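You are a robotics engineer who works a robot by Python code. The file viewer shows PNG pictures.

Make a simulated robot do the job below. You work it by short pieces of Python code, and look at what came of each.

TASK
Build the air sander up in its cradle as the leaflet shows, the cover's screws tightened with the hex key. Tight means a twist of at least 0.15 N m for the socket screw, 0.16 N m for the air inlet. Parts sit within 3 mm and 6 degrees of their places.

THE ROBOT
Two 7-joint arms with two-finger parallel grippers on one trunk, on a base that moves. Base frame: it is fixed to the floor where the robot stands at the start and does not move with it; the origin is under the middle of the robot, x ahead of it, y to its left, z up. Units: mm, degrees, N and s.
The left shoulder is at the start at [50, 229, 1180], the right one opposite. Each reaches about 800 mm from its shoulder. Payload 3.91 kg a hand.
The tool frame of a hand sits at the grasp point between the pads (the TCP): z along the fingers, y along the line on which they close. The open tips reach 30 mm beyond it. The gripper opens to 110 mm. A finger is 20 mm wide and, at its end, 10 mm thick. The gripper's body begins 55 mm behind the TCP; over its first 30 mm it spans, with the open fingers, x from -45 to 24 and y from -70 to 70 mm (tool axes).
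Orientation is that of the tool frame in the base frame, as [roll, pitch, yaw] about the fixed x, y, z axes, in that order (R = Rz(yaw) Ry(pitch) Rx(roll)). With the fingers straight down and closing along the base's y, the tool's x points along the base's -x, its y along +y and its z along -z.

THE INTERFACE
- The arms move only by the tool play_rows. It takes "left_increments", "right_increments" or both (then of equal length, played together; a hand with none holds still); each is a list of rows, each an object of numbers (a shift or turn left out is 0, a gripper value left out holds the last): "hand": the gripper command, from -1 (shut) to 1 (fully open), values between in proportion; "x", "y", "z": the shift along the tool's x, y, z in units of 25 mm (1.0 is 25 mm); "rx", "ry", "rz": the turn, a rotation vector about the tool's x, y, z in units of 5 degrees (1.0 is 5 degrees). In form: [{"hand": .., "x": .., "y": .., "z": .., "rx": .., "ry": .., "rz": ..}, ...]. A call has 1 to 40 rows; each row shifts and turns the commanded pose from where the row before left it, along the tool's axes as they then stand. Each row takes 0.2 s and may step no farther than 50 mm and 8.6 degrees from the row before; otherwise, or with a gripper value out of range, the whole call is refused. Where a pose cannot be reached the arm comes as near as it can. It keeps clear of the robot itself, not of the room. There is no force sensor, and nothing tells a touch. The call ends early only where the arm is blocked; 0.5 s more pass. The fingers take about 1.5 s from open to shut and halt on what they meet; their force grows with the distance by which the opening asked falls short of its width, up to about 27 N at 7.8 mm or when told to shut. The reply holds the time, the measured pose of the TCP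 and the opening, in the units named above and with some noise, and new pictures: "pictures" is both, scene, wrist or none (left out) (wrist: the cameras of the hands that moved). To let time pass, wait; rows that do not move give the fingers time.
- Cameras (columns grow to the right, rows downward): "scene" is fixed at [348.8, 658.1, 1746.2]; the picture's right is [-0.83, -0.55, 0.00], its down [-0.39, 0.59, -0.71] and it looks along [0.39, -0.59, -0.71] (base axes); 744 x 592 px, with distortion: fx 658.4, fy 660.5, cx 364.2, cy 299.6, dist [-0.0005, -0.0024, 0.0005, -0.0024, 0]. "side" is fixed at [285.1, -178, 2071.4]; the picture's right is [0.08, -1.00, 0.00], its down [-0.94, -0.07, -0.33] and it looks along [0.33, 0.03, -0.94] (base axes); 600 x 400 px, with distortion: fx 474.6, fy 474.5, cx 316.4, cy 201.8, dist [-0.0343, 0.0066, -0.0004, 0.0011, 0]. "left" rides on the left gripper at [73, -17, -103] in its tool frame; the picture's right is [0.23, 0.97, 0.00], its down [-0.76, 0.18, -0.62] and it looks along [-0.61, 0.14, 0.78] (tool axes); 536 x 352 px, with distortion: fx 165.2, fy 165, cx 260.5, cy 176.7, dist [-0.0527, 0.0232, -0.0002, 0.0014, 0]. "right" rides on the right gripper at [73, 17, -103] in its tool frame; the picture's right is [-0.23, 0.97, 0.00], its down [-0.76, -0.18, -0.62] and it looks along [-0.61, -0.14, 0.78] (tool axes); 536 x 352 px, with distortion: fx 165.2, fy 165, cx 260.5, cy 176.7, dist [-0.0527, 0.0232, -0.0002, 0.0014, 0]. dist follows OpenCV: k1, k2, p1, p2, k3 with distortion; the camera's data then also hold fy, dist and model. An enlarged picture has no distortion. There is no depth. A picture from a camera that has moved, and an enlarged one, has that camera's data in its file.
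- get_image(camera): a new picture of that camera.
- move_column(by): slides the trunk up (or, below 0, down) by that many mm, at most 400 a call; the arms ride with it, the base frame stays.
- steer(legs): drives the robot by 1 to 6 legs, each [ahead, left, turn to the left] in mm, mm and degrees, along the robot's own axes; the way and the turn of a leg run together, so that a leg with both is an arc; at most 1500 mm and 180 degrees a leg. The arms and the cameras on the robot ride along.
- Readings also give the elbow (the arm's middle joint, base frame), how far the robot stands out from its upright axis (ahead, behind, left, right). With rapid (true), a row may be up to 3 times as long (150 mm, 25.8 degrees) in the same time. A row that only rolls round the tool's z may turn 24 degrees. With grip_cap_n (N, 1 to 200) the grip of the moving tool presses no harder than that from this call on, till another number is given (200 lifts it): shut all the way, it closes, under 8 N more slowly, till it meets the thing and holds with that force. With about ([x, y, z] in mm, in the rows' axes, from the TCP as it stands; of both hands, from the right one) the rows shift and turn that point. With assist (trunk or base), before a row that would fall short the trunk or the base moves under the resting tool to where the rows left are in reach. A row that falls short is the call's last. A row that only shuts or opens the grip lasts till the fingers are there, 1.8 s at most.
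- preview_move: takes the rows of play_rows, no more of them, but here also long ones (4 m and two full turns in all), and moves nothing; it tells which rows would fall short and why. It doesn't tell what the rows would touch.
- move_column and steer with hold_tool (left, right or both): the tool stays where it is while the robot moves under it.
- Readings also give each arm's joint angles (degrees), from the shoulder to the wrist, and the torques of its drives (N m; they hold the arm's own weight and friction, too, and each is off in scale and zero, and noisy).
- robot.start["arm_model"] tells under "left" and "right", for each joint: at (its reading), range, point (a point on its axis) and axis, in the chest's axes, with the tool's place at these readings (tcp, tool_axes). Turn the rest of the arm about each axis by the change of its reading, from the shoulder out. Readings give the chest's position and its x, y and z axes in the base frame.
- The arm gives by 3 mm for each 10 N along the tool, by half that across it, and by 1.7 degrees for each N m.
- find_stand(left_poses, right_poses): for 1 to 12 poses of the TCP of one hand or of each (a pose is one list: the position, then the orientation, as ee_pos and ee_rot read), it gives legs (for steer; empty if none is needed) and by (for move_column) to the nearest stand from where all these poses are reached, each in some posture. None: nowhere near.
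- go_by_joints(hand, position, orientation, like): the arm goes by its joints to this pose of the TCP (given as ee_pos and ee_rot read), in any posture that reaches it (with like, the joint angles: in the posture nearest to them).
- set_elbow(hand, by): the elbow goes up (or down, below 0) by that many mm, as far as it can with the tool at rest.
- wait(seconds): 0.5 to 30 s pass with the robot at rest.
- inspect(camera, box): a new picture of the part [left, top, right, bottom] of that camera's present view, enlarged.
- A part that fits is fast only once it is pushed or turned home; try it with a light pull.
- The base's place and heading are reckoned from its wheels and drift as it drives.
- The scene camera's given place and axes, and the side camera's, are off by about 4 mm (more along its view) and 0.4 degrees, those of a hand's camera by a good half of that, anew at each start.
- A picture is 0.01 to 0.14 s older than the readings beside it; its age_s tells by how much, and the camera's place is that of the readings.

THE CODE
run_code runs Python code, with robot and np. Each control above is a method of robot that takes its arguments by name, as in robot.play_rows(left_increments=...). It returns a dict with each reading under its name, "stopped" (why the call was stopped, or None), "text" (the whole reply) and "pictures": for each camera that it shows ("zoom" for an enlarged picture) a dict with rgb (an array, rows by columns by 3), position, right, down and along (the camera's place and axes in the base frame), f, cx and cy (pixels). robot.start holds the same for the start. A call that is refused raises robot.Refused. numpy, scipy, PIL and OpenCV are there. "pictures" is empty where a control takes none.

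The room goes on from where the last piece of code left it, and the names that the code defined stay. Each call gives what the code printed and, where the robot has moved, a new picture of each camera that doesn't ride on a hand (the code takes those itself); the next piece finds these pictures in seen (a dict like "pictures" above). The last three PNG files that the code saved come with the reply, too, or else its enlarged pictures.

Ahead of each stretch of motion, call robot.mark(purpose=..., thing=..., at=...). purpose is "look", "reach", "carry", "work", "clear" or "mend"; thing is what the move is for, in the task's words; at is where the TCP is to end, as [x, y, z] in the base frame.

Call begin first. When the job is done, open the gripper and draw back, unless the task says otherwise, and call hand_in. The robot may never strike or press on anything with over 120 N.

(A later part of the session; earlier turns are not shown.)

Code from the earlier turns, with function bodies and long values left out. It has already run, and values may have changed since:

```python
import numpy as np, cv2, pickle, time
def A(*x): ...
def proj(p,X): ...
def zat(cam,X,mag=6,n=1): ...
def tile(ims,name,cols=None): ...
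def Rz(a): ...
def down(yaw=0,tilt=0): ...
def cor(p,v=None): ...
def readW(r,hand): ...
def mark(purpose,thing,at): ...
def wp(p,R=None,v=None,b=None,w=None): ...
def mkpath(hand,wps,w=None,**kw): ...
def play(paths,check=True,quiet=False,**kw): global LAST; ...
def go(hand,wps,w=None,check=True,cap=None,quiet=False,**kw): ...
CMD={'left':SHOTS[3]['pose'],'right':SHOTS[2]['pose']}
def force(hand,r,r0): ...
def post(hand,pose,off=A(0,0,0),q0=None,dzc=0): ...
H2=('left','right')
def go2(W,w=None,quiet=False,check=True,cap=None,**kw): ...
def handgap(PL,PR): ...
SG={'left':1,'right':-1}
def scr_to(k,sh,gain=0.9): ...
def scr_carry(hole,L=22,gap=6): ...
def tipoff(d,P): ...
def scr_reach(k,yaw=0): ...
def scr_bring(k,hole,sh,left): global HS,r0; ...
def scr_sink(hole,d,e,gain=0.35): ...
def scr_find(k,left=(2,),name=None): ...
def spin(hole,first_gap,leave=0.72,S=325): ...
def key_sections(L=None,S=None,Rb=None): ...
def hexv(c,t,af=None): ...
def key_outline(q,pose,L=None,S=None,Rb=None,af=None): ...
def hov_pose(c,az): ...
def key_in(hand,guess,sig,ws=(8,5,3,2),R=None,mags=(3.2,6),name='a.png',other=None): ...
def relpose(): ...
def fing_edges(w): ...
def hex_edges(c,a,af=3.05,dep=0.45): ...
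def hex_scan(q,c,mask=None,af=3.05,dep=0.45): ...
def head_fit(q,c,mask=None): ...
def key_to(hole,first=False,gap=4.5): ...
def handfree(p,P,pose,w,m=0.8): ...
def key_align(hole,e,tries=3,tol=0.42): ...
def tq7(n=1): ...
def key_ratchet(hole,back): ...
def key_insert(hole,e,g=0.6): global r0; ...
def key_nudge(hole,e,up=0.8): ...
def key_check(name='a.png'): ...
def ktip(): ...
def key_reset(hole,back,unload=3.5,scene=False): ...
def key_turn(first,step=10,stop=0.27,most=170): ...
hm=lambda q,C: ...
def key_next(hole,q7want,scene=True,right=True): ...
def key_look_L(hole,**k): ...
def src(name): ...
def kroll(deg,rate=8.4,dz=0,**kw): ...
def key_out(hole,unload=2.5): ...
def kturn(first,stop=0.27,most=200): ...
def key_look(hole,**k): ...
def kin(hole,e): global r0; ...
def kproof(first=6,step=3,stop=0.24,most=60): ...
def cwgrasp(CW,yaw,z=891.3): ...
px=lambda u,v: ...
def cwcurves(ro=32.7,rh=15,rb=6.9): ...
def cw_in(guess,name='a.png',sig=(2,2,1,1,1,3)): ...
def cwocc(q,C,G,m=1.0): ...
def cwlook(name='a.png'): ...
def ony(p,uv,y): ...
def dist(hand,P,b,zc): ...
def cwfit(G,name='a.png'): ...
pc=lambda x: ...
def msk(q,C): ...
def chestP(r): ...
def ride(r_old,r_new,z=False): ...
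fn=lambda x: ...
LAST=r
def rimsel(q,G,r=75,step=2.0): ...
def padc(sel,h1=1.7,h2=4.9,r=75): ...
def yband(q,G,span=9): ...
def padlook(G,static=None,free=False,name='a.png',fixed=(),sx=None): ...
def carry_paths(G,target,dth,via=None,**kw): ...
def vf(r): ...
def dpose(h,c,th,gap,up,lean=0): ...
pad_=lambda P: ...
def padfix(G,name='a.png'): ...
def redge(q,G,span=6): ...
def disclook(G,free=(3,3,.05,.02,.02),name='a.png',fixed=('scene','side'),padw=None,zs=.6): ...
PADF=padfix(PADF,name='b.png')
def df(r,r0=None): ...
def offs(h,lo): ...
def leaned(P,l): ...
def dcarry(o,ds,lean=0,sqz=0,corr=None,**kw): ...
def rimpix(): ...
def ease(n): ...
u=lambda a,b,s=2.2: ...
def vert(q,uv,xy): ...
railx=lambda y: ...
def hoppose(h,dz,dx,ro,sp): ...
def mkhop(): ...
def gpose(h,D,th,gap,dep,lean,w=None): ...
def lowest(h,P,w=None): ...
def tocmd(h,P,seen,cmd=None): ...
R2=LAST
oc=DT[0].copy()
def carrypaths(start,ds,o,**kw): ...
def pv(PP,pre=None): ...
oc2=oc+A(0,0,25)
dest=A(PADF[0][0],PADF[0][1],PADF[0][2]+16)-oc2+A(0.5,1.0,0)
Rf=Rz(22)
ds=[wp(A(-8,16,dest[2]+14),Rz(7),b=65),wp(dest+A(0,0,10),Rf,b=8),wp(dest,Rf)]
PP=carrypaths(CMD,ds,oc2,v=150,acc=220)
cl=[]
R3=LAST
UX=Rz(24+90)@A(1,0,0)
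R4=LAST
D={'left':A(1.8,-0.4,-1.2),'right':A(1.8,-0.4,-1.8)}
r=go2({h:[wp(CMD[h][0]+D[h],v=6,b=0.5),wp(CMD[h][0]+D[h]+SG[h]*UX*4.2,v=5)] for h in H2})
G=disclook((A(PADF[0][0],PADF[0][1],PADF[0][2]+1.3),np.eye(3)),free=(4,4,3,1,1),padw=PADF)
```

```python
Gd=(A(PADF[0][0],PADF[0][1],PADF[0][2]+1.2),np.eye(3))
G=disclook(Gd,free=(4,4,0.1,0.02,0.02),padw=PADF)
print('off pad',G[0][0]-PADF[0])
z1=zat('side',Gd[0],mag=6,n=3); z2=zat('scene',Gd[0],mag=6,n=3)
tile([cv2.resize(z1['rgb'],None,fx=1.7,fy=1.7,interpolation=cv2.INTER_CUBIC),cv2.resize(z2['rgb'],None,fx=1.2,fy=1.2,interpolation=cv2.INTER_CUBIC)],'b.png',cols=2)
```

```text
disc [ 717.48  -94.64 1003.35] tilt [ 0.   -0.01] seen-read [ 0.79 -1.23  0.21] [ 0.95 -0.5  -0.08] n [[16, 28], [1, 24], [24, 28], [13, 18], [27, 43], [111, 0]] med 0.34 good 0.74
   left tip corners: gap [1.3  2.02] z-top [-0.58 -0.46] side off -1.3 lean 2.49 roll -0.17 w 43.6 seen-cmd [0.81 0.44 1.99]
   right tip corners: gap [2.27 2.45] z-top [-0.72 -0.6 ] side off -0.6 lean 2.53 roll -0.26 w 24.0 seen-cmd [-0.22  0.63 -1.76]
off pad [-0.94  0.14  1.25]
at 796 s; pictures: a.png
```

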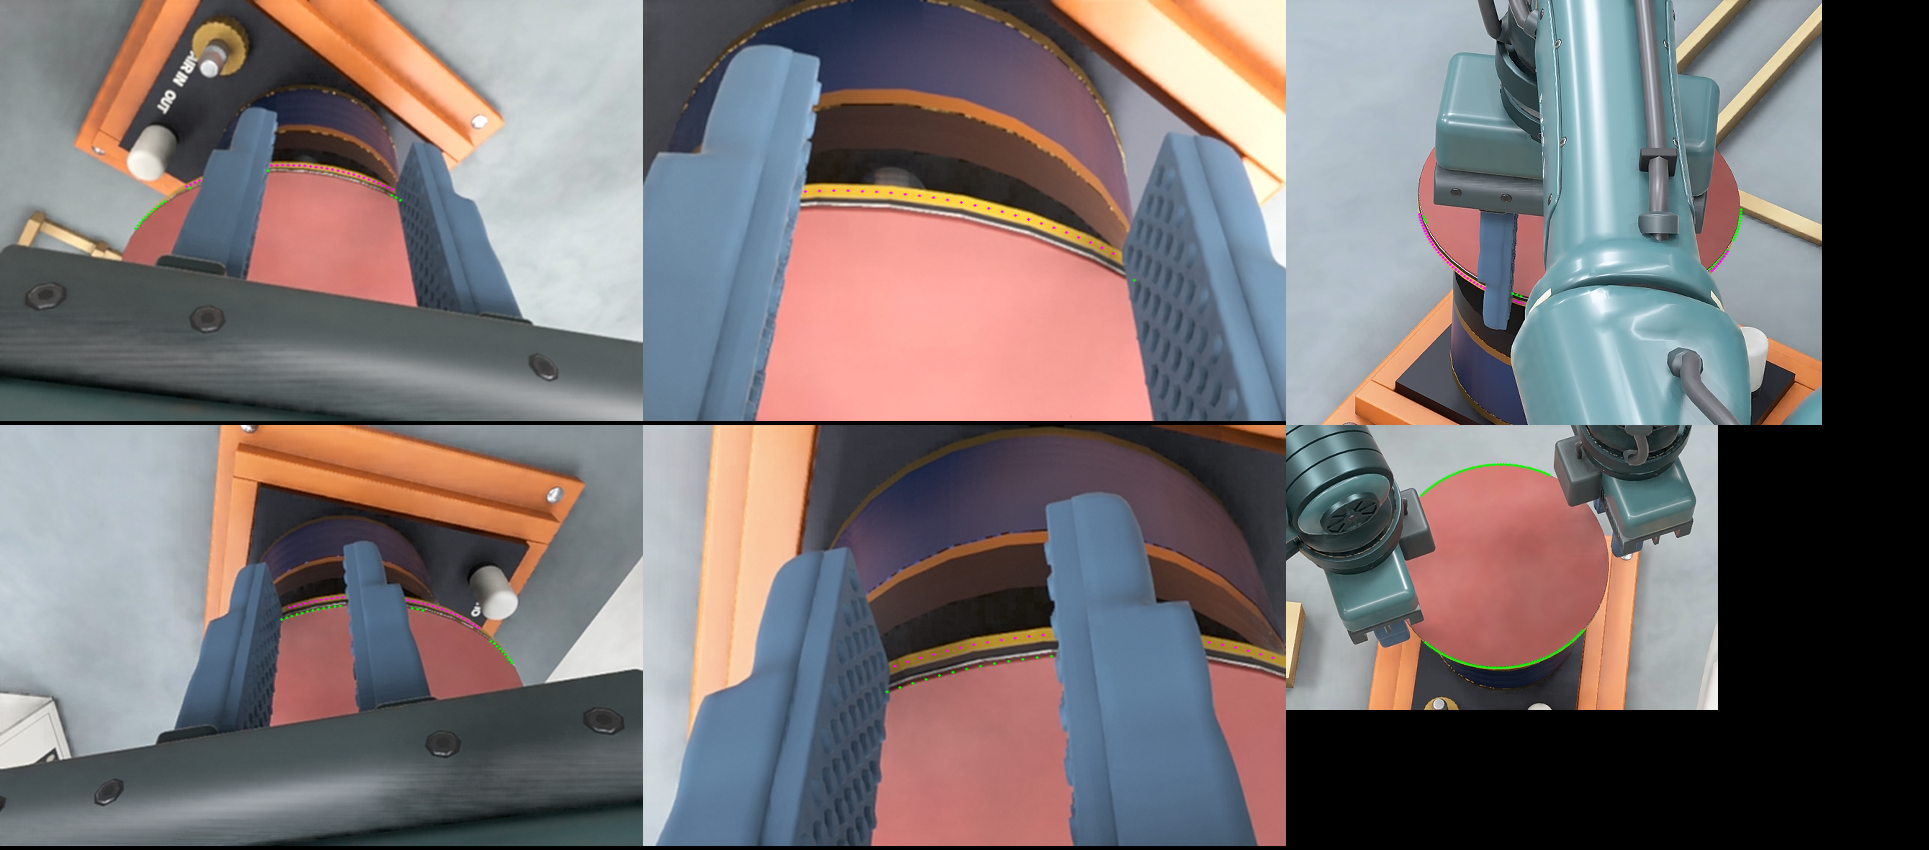

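```python
a=robot.inspect(camera='side',box=[90,70,250,130])['pictures']['zoom']['rgb']
b=robot.inspect(camera='scene',box=[70,290,290,500])['pictures']['zoom']['rgb']
print(a.shape,b.shape,z1['rgb'].shape,z2['rgb'].shape)
tile([cv2.resize(a,None,fx=1.5,fy=1.5,interpolation=cv2.INTER_CUBIC),cv2.resize(b,None,fx=1.3,fy=1.3,interpolation=cv2.INTER_CUBIC)],'a.png',cols=2)
tile([cv2.resize(z1['rgb'],None,fx=1.5,fy=1.5,interpolation=cv2.INTER_CUBIC),cv2.resize(z2['rgb'],None,fx=1.2,fy=1.2,interpolation=cv2.INTER_CUBIC)],'b.png',cols=2)
```

```text
(396, 600, 3) (590, 744, 3) (396, 600, 3) (590, 744, 3)
at 796 s; pictures: a.png, b.png
```

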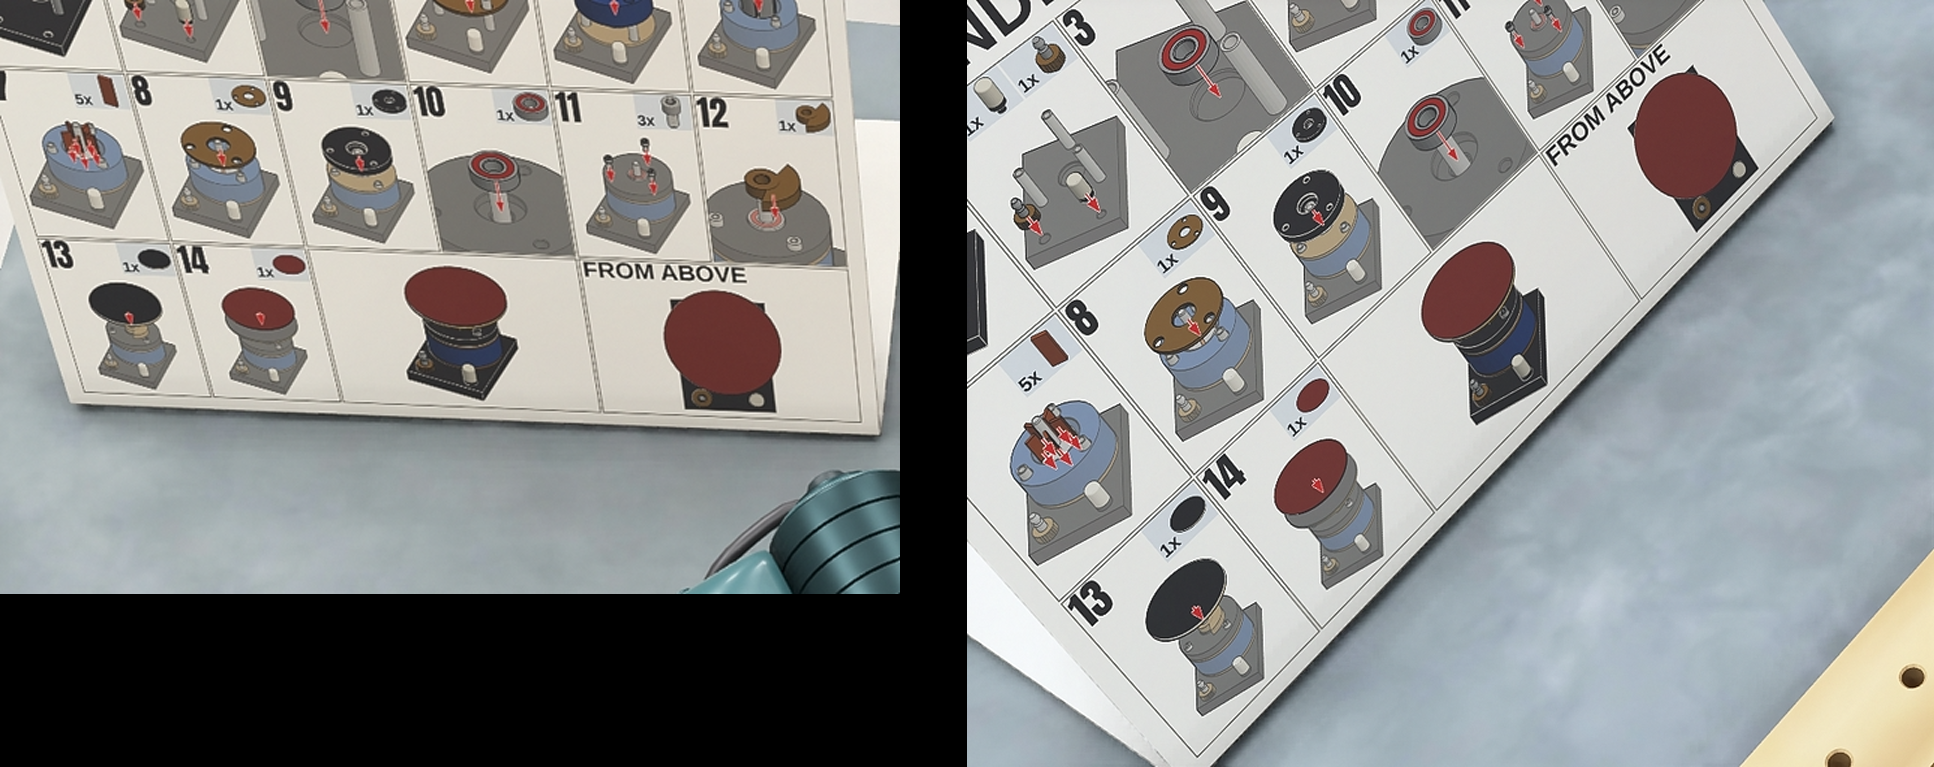

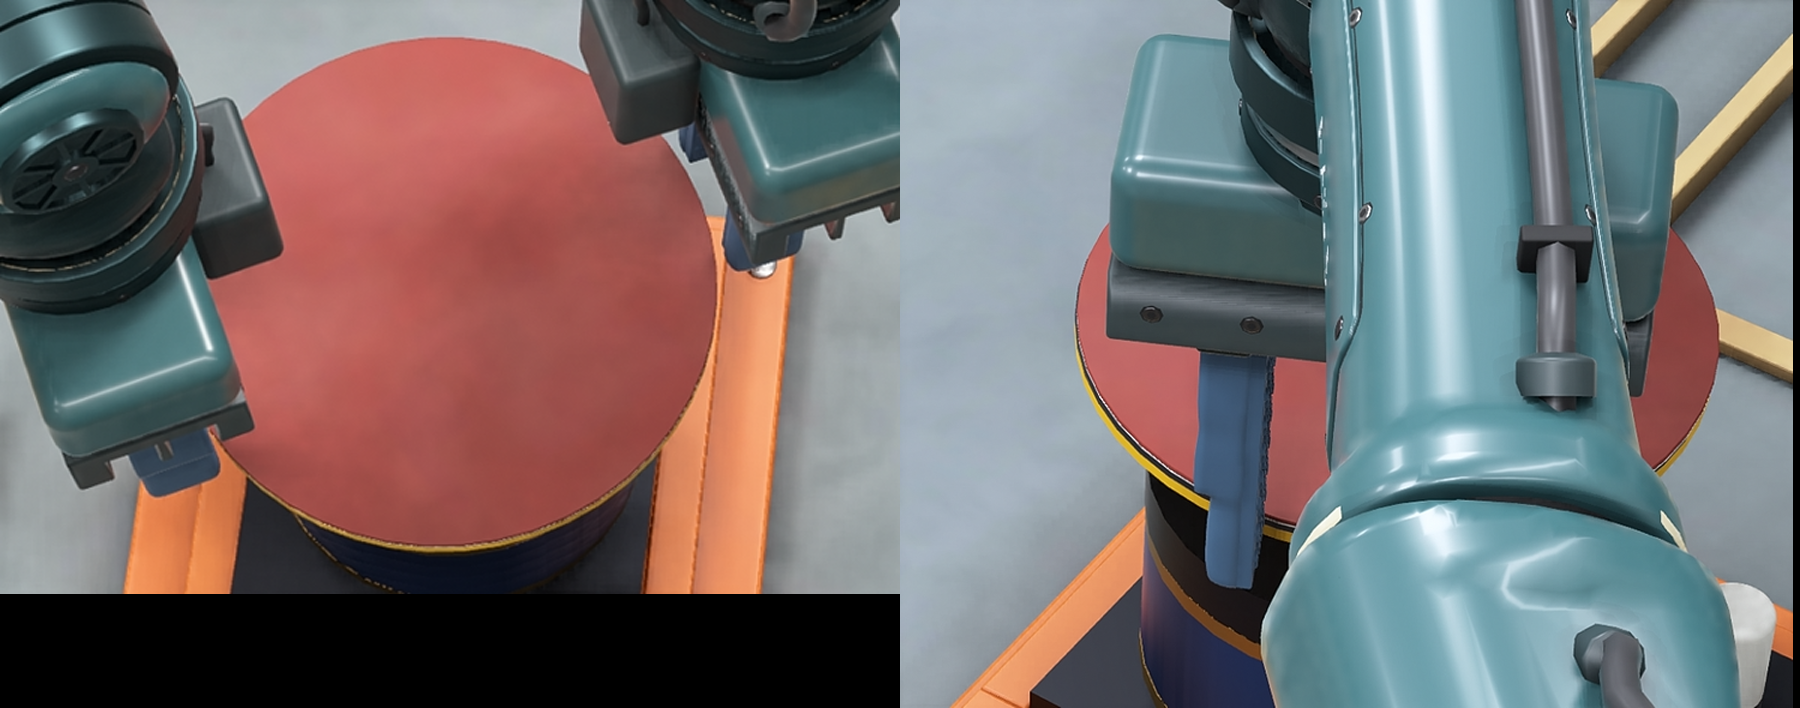

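```python
pl=CMD['left'][0]; pr=CMD['right'][0]
RL=down(24+90-180,0); RR=down(10+270-180,0)
WR=[wp(pr-UX*12+A(0,0,22),v=70,b=12,w=24),wp(A(850,-370,1090),RR,v=200,w=110)]
WL=[wp(pl+UX*3+A(0,0,22),v=50,b=10,w=44),wp(A(719.2,-93.6,1052),RL,v=90,b=12,w=5),wp(A(719.2,-93.6,1038),RL,v=40,w=5)]
PR=mkpath('right',WR); PL=mkpath('left',WL)
n=max(len(PR[0]),len(PL[0]))
print(len(PR[0]),len(PL[0]),[round(handgap(PL[0][min(i,len(PL[0])-1)],PR[0][min(i,len(PR[0])-1)])) for i in range(n)])
print([np.round(p[0]).tolist() for p in PL[0]],PL[1]); print([np.round(p[0]).tolist() for p in PR[0]],PR[1])
print(post('left',PL[0][-1]),post('right',PR[0][-1]))
assert min(handgap(PL[0][min(i,len(PL[0])-1)],PR[0][min(i,len(PR[0])-1)]) for i in range(n))>45
mark('reach','sanding disc',PL[0][-1][0])
r=play({'left':PL,'right':PR})
```

```text
10 9 [78, 87, 93, 102, 120, 137, 153, 174, 191, 197]
[[683.0, -16.0, 1036.0], [683.0, -16.0, 1046.0], [687.0, -25.0, 1052.0], [694.0, -41.0, 1052.0], [702.0, -56.0, 1052.0], [709.0, -71.0, 1052.0], [716.0, -86.0, 1052.0], [719.0, -93.0, 1044.0], [719.0, -94.0, 1038.0]] [44, 44, 5, 5, 5, 5, 5, 5, 5]
[[754.0, -178.0, 1039.0], [757.0, -185.0, 1051.0], [765.0, -202.0, 1059.0], [778.0, -227.0, 1063.0], [794.0, -259.0, 1069.0], [811.0, -292.0, 1076.0], [827.0, -324.0, 1082.0], [840.0, -350.0, 1086.0], [847.0, -364.0, 1089.0], [850.0, -370.0, 1090.0]] [24, 24, 110, 110, 110, 110, 110, 110, 110, 110]
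[120, 58, -106, 131, 108, -87, 4] [111, 25, -94, 92, -71, 94, 147]
 left t=798.9 cmd [ 719.2  -93.6 1038. ] read-cmd [ 0.61  4.01  1.9  -0.36  0.06  0.01] w=5.1 q=[124, 59, -110, 132, 109, -86, 3] tq=[8.49, -2.81, 4.16, -1.44, 0.05, -0.03, 0.04]
 right t=798.9 cmd [ 850. -370. 1090.] read-cmd [-0.69  1.21 -0.4  -0.03 -0.41  0.41] w=109.9 q=[110, 24, -94, 91, -72, 94, 147] tq=[16.28, -0.9, 4.67, -2.39, 0.06, 0.29, -0.12]
at 799 s; pictures: scene, side
```

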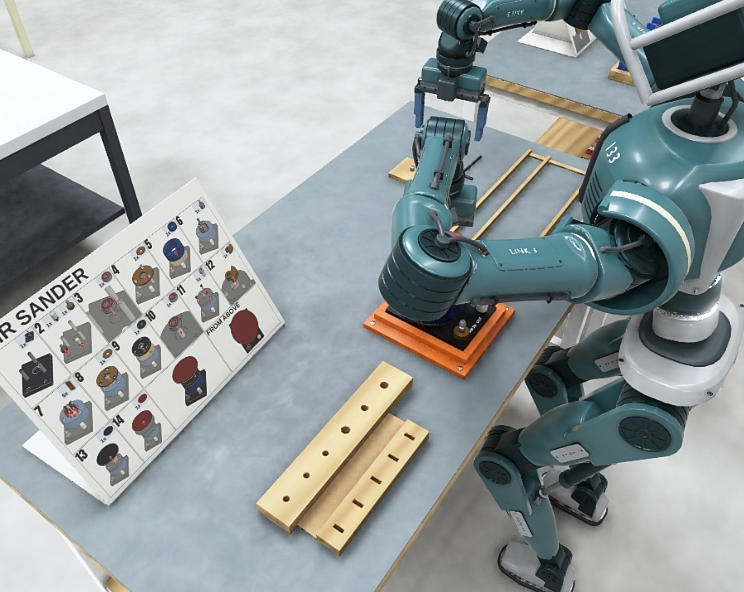

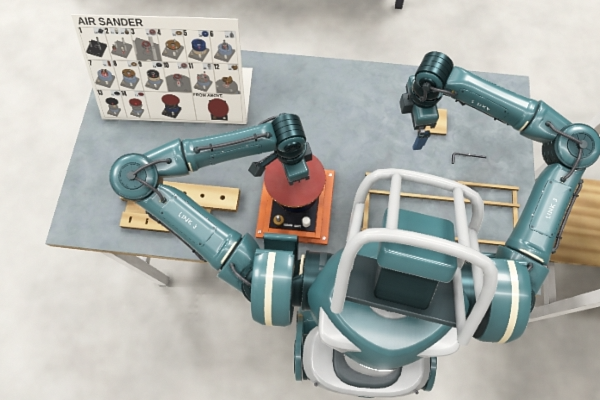

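```python
R5=LAST; p=CMD['left'][0]
mark('work','sanding disc',p+A(-1,-4.5,-6))
r=go('left',[wp(p+A(-1,-4.5,-3.5),v=15,b=1.5),wp(p+A(-1,-4.5,-13),v=15)])
print(readW(r,'left')[0],np.round(force('left',r,R5),1))
r=go('left',[wp(p+A(-1,-4.5,-22),v=15)])
print(readW(r,'left')[0],np.round(force('left',r,R5),1))
z1=zat('side',Gd[0],mag=6,n=2); lp=robot.get_image(camera='left')['pictures']['left']
tile([cv2.resize(z1['rgb'],None,fx=1.5,fy=1.5,interpolation=cv2.INTER_CUBIC),cv2.resize(lp['rgb'],None,fx=1.7,fy=1.7,interpolation=cv2.INTER_CUBIC)],'b.png',cols=2)
```

```text
left t=800.4 cmd [ 718.2  -98.1 1025. ] read-cmd [ 0.45  0.41  8.9   0.03 -0.31 -0.09] w=5.1 q=[123, 57, -110, 132, 108, -84, 5] tq=[1.63, -4.62, -0.01, 0.66, 0.15, 1.43, 0.15]
[ 718.65  -97.69 1033.9 ] [-2.   7.6 23.3]
 left t=801.5 cmd [ 718.2  -98.1 1016. ] read-cmd [ 0.35  0.21 17.7   0.19 -0.68  0.11] w=5.1 q=[122, 57, -110, 132, 107, -84, 5] tq=[-4.26, -5.32, -4.62, 2.55, 0.11, 2.18, 0.15]
[ 718.55  -97.89 1033.7 ] [-3.7 11.2 45. ]
at 802 s; pictures: scene, side, b.png
```

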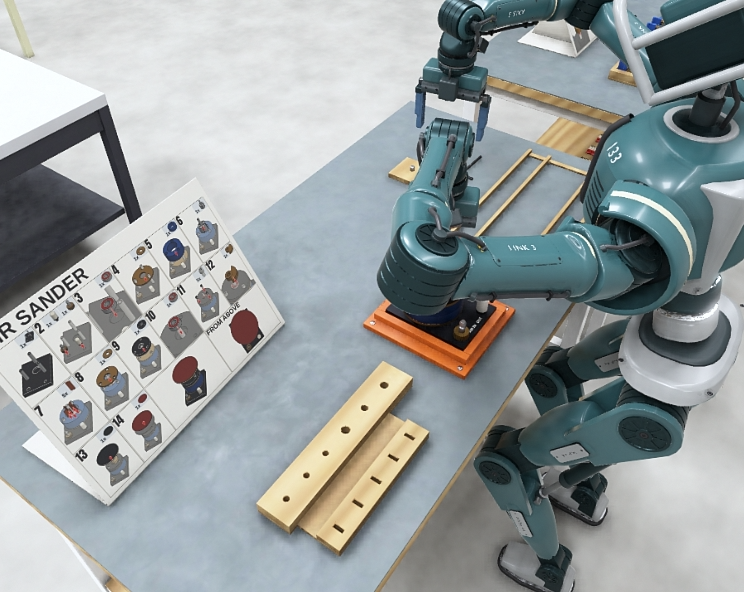

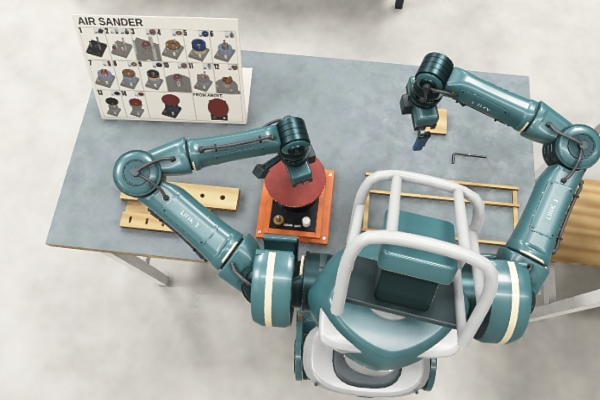

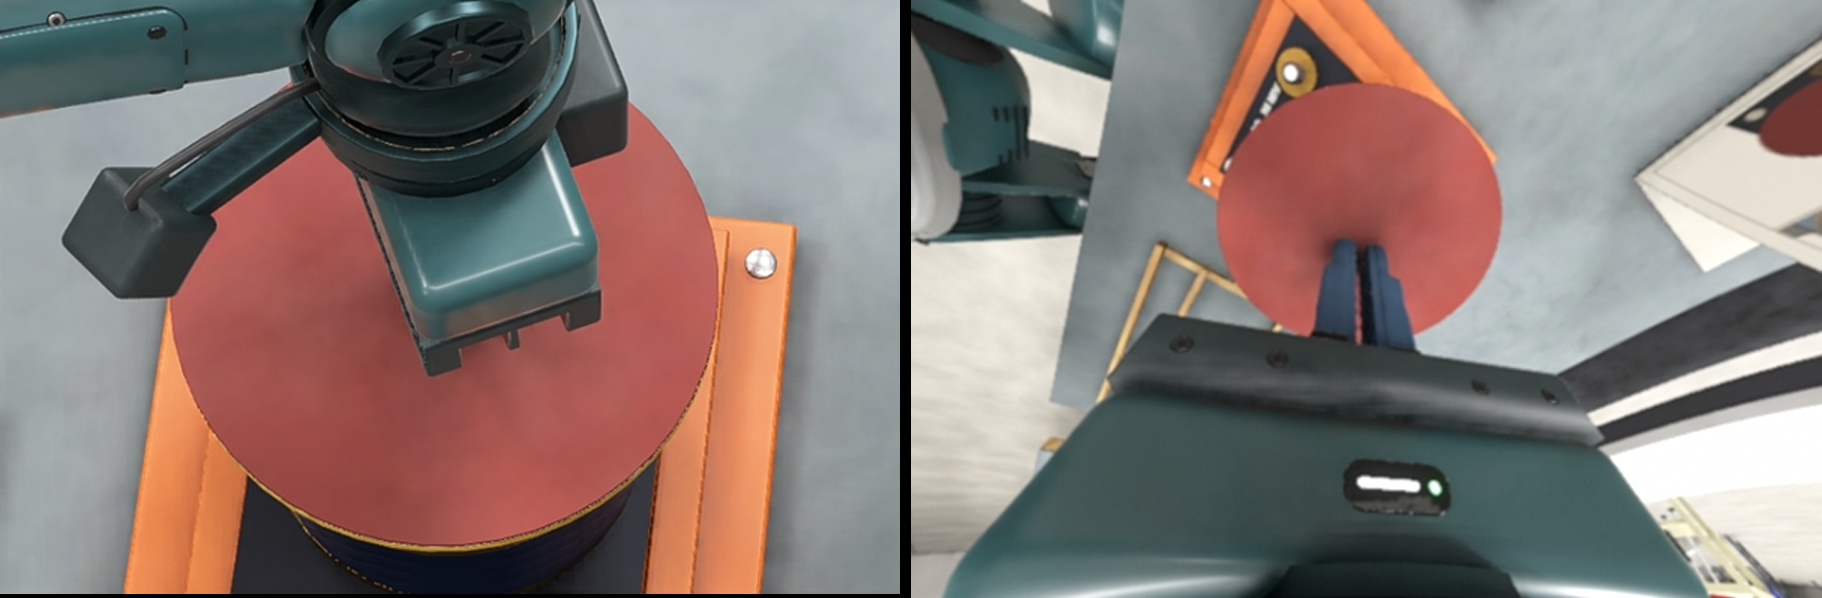

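```python
p=CMD['left'][0]
WL=[wp(A(p[0],p[1],1062),v=70,b=14,w=5),wp(A(945,-95,1090),v=200,w=110)]
PL=mkpath('left',WL)
print([np.round(q[0]).tolist() for q in PL[0]],PL[1],min(handgap(q,CMD['right']) for q in PL[0]),post('left',PL[0][-1]))
mark('clear','sanding disc',PL[0][-1][0])
r=play({'left':PL})
z1=zat('side',Gd[0]-A(30,0,50),mag=4,n=2); z2=zat('scene',Gd[0]-A(20,0,60),mag=3.5,n=2)
tile([cv2.resize(z1['rgb'],None,fx=1.5,fy=1.5,interpolation=cv2.INTER_CUBIC),cv2.resize(z2['rgb'],None,fx=1.3,fy=1.3,interpolation=cv2.INTER_CUBIC)],'b.png',cols=2)
```

```text
[[718.0, -98.0, 1023.0], [718.0, -98.0, 1037.0], [718.0, -98.0, 1051.0], [734.0, -98.0, 1064.0], [764.0, -97.0, 1068.0], [804.0, -97.0, 1073.0], [843.0, -96.0, 1077.0], [883.0, -96.0, 1082.0], [917.0, -95.0, 1087.0], [937.0, -95.0, 1089.0], [945.0, -95.0, 1090.0]] [5, 5, 5, 110, 110, 110, 110, 110, 110, 110, 110] 158.5609592016921 [117, 29, -112, 70, 114, -90, -30]
 left t=804.2 cmd [ 945.  -95. 1090.] read-cmd [-2.45 -1.69  0.1  -0.18 -0.08  0.01] w=110.0 q=[114, 32, -107, 72, 111, -93, -28] tq=[14.82, -0.81, 4.53, -1.42, -0.05, 0.06, 0.11]
at 804 s; pictures: scene, side, b.png
```

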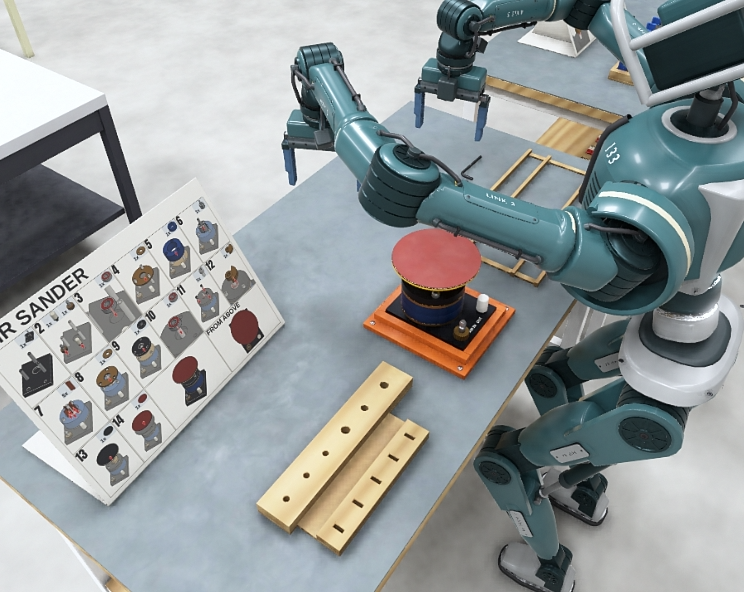

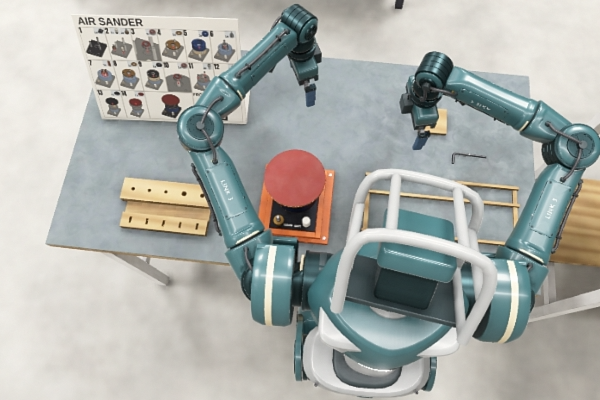

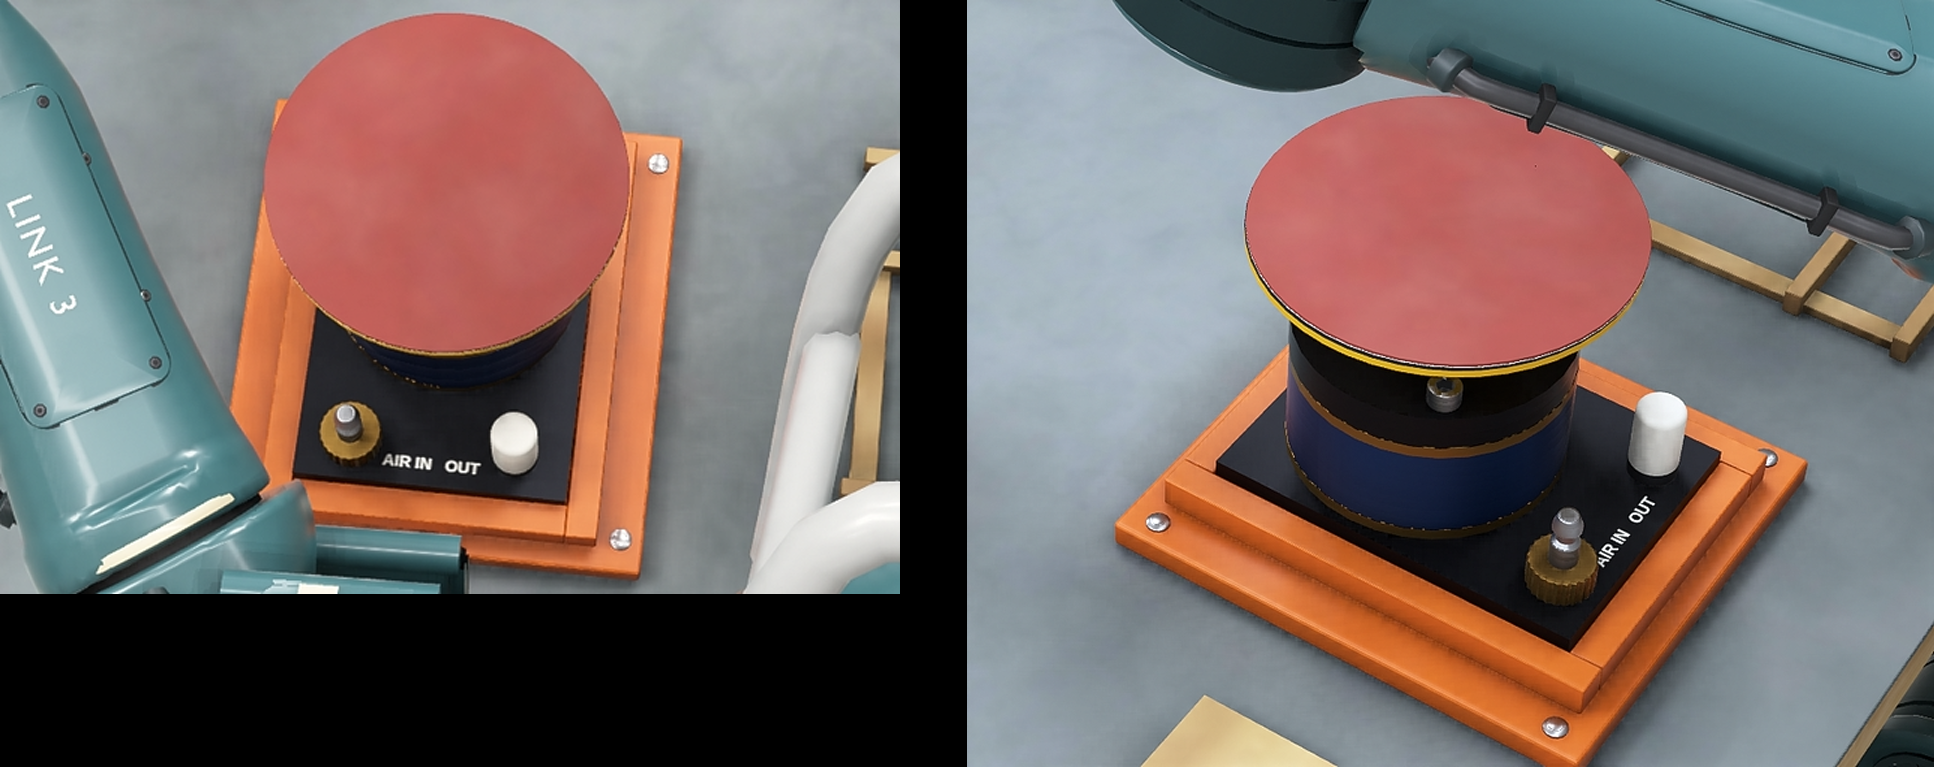

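```python
from scipy.optimize import least_squares
from scipy.ndimage import map_coordinates, gaussian_filter
def rededge(q,c):
    im=gaussian_filter(q['rgb'].astype(np.float32),(0.7,0.7,0)); red=np.minimum(im[...,0]-im[...,1],90)*(np.abs(im[...,1]-im[...,2])<25)
    out=[]
    for a in np.radians(np.arange(0,360,3)):
        u=A(np.cos(a),np.sin(a),0); rr=np.arange(68,82,0.1); uv=proj(q,c+rr[:,None]*u)
        v=map_coordinates(red,[uv[:,1],uv[:,0]],order=1,mode='nearest'); v0=np.median(v[:20])
        if v0<35: continue
        k=np.argmax(v<v0*0.55)
        if k>20: out.append((a,rr[k]))
    return np.array(out)
for cam in ('side','scene'):
    q=cor(cam,zat(cam,Gd[0],mag=6,n=3)) if cor.__code__.co_argcount>=2 and cor.__code__.co_varnames[0]=='cam' else cor(zat(cam,Gd[0],mag=6,n=3))
    E=rededge(q,Gd[0]); s=least_squares(lambda x:x[0]*np.cos(E[:,0])+x[1]*np.sin(E[:,0])+x[2]-E[:,1],[0,0,75],loss='cauchy',f_scale=0.3)
    print(cam,len(E),'disc centre off the pad',s.x[:2],'R',s.x[2])
S=robot.start['pictures']; print(S.keys())
N={c:robot.get_image(camera=c)['pictures'][c] for c in('scene','side')}
tile([cv2.resize(p['rgb'],None,fx=f,fy=f,interpolation=cv2.INTER_CUBIC) for p,f in[(S['scene'],1.25),(N['scene'],1.25),(S['side'],1.5),(N['side'],1.5)]],'a.png',cols=2)
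```

```text
side 120 disc centre off the pad [-0.53 -0.11] R 74.97737034262833
scene 116 disc centre off the pad [-0.45 -0.08] R 75.08829031254619
dict_keys(['scene', 'right', 'left', 'side'])
at 804 s; pictures: a.png
```

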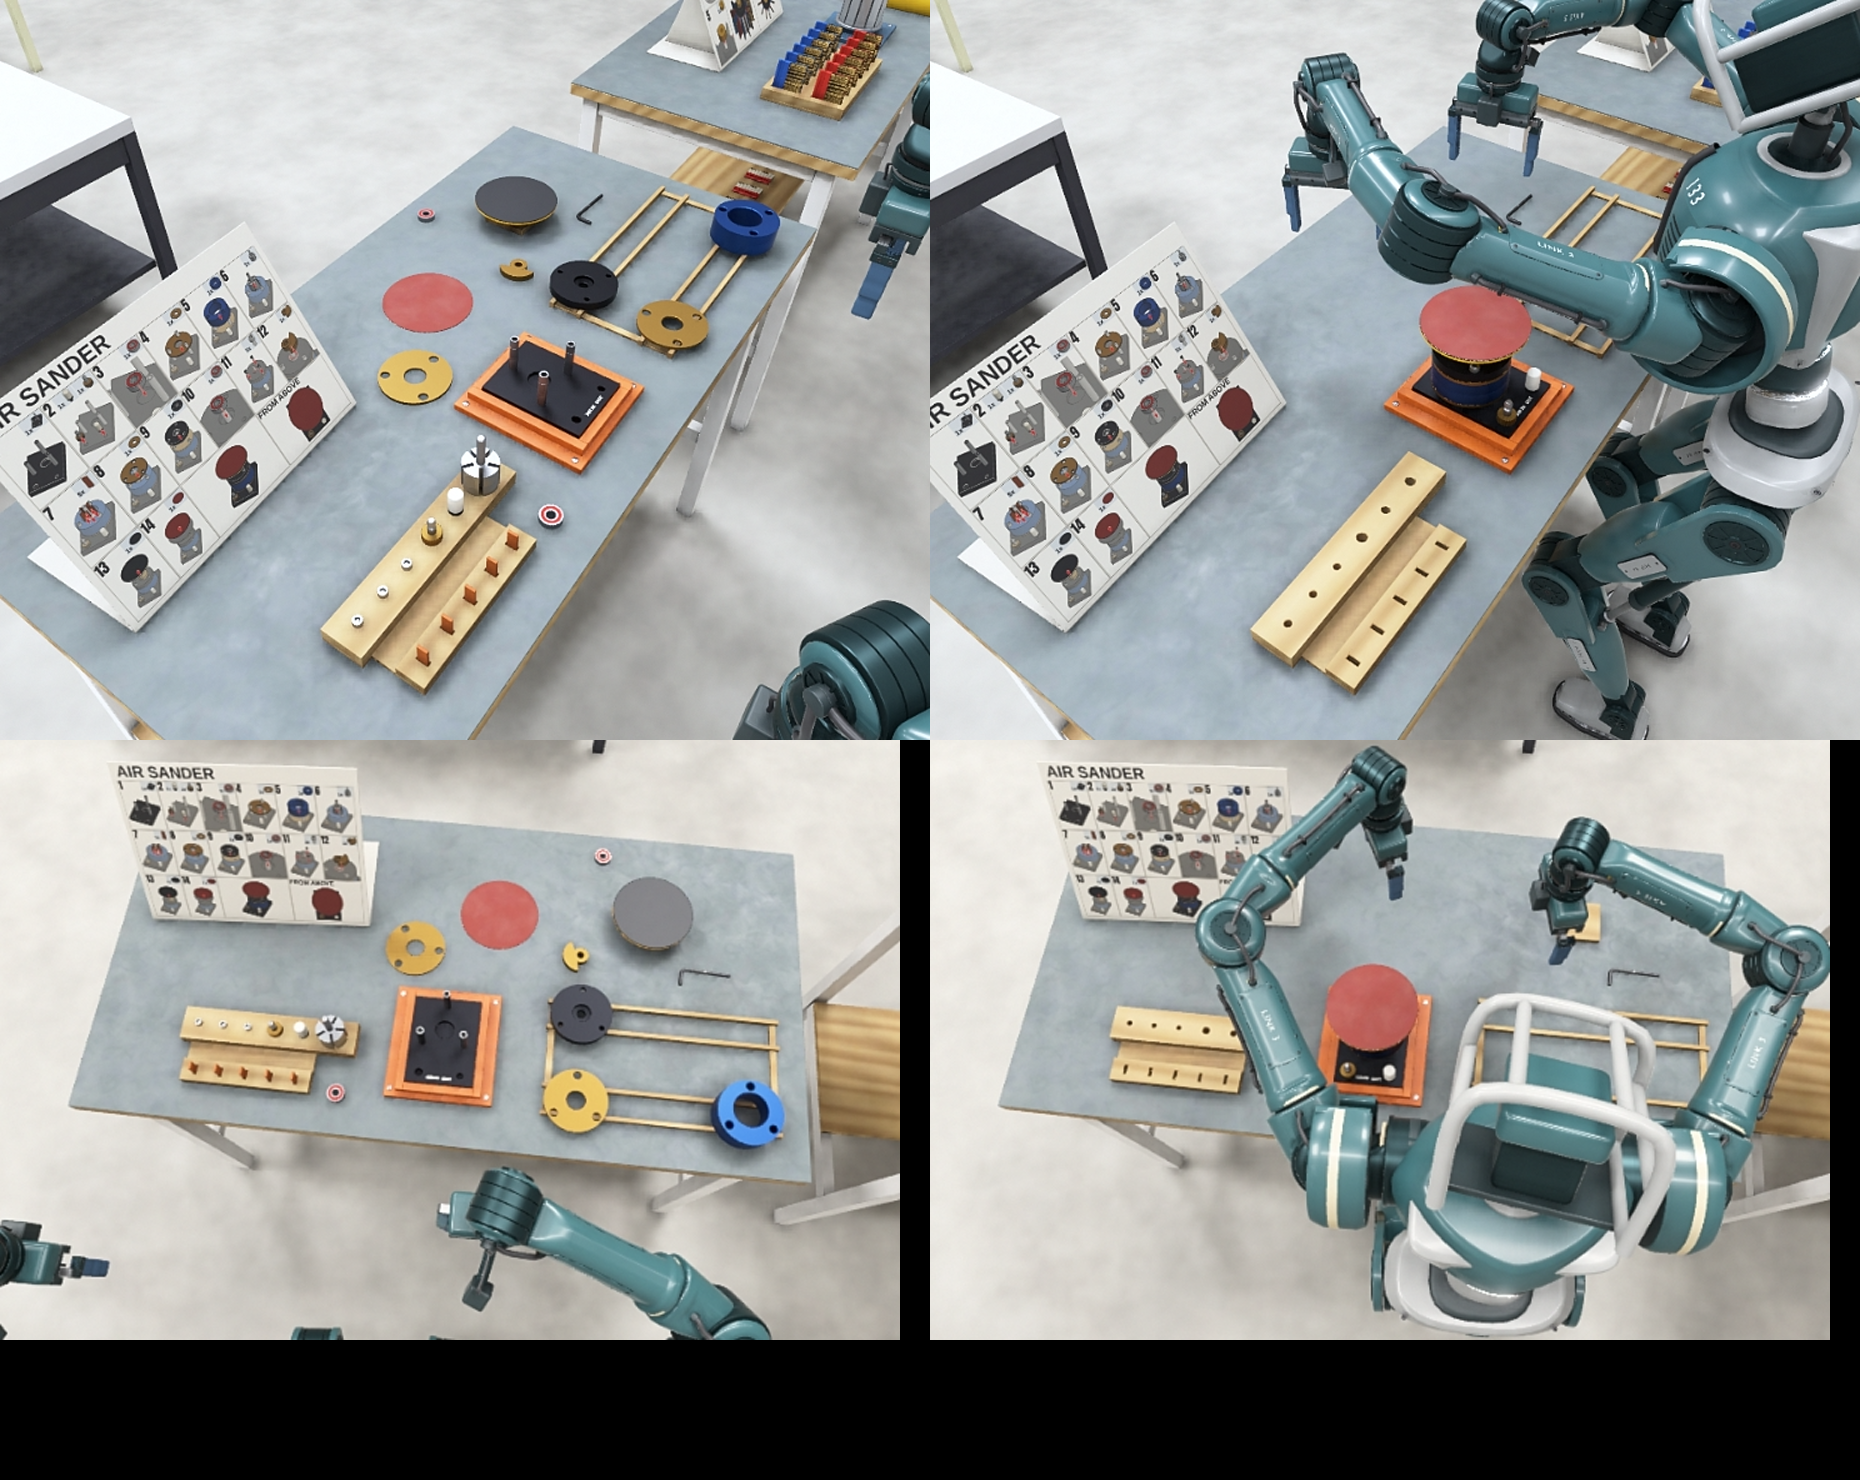

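Request:
hand_in()

```text
Handed in.
```

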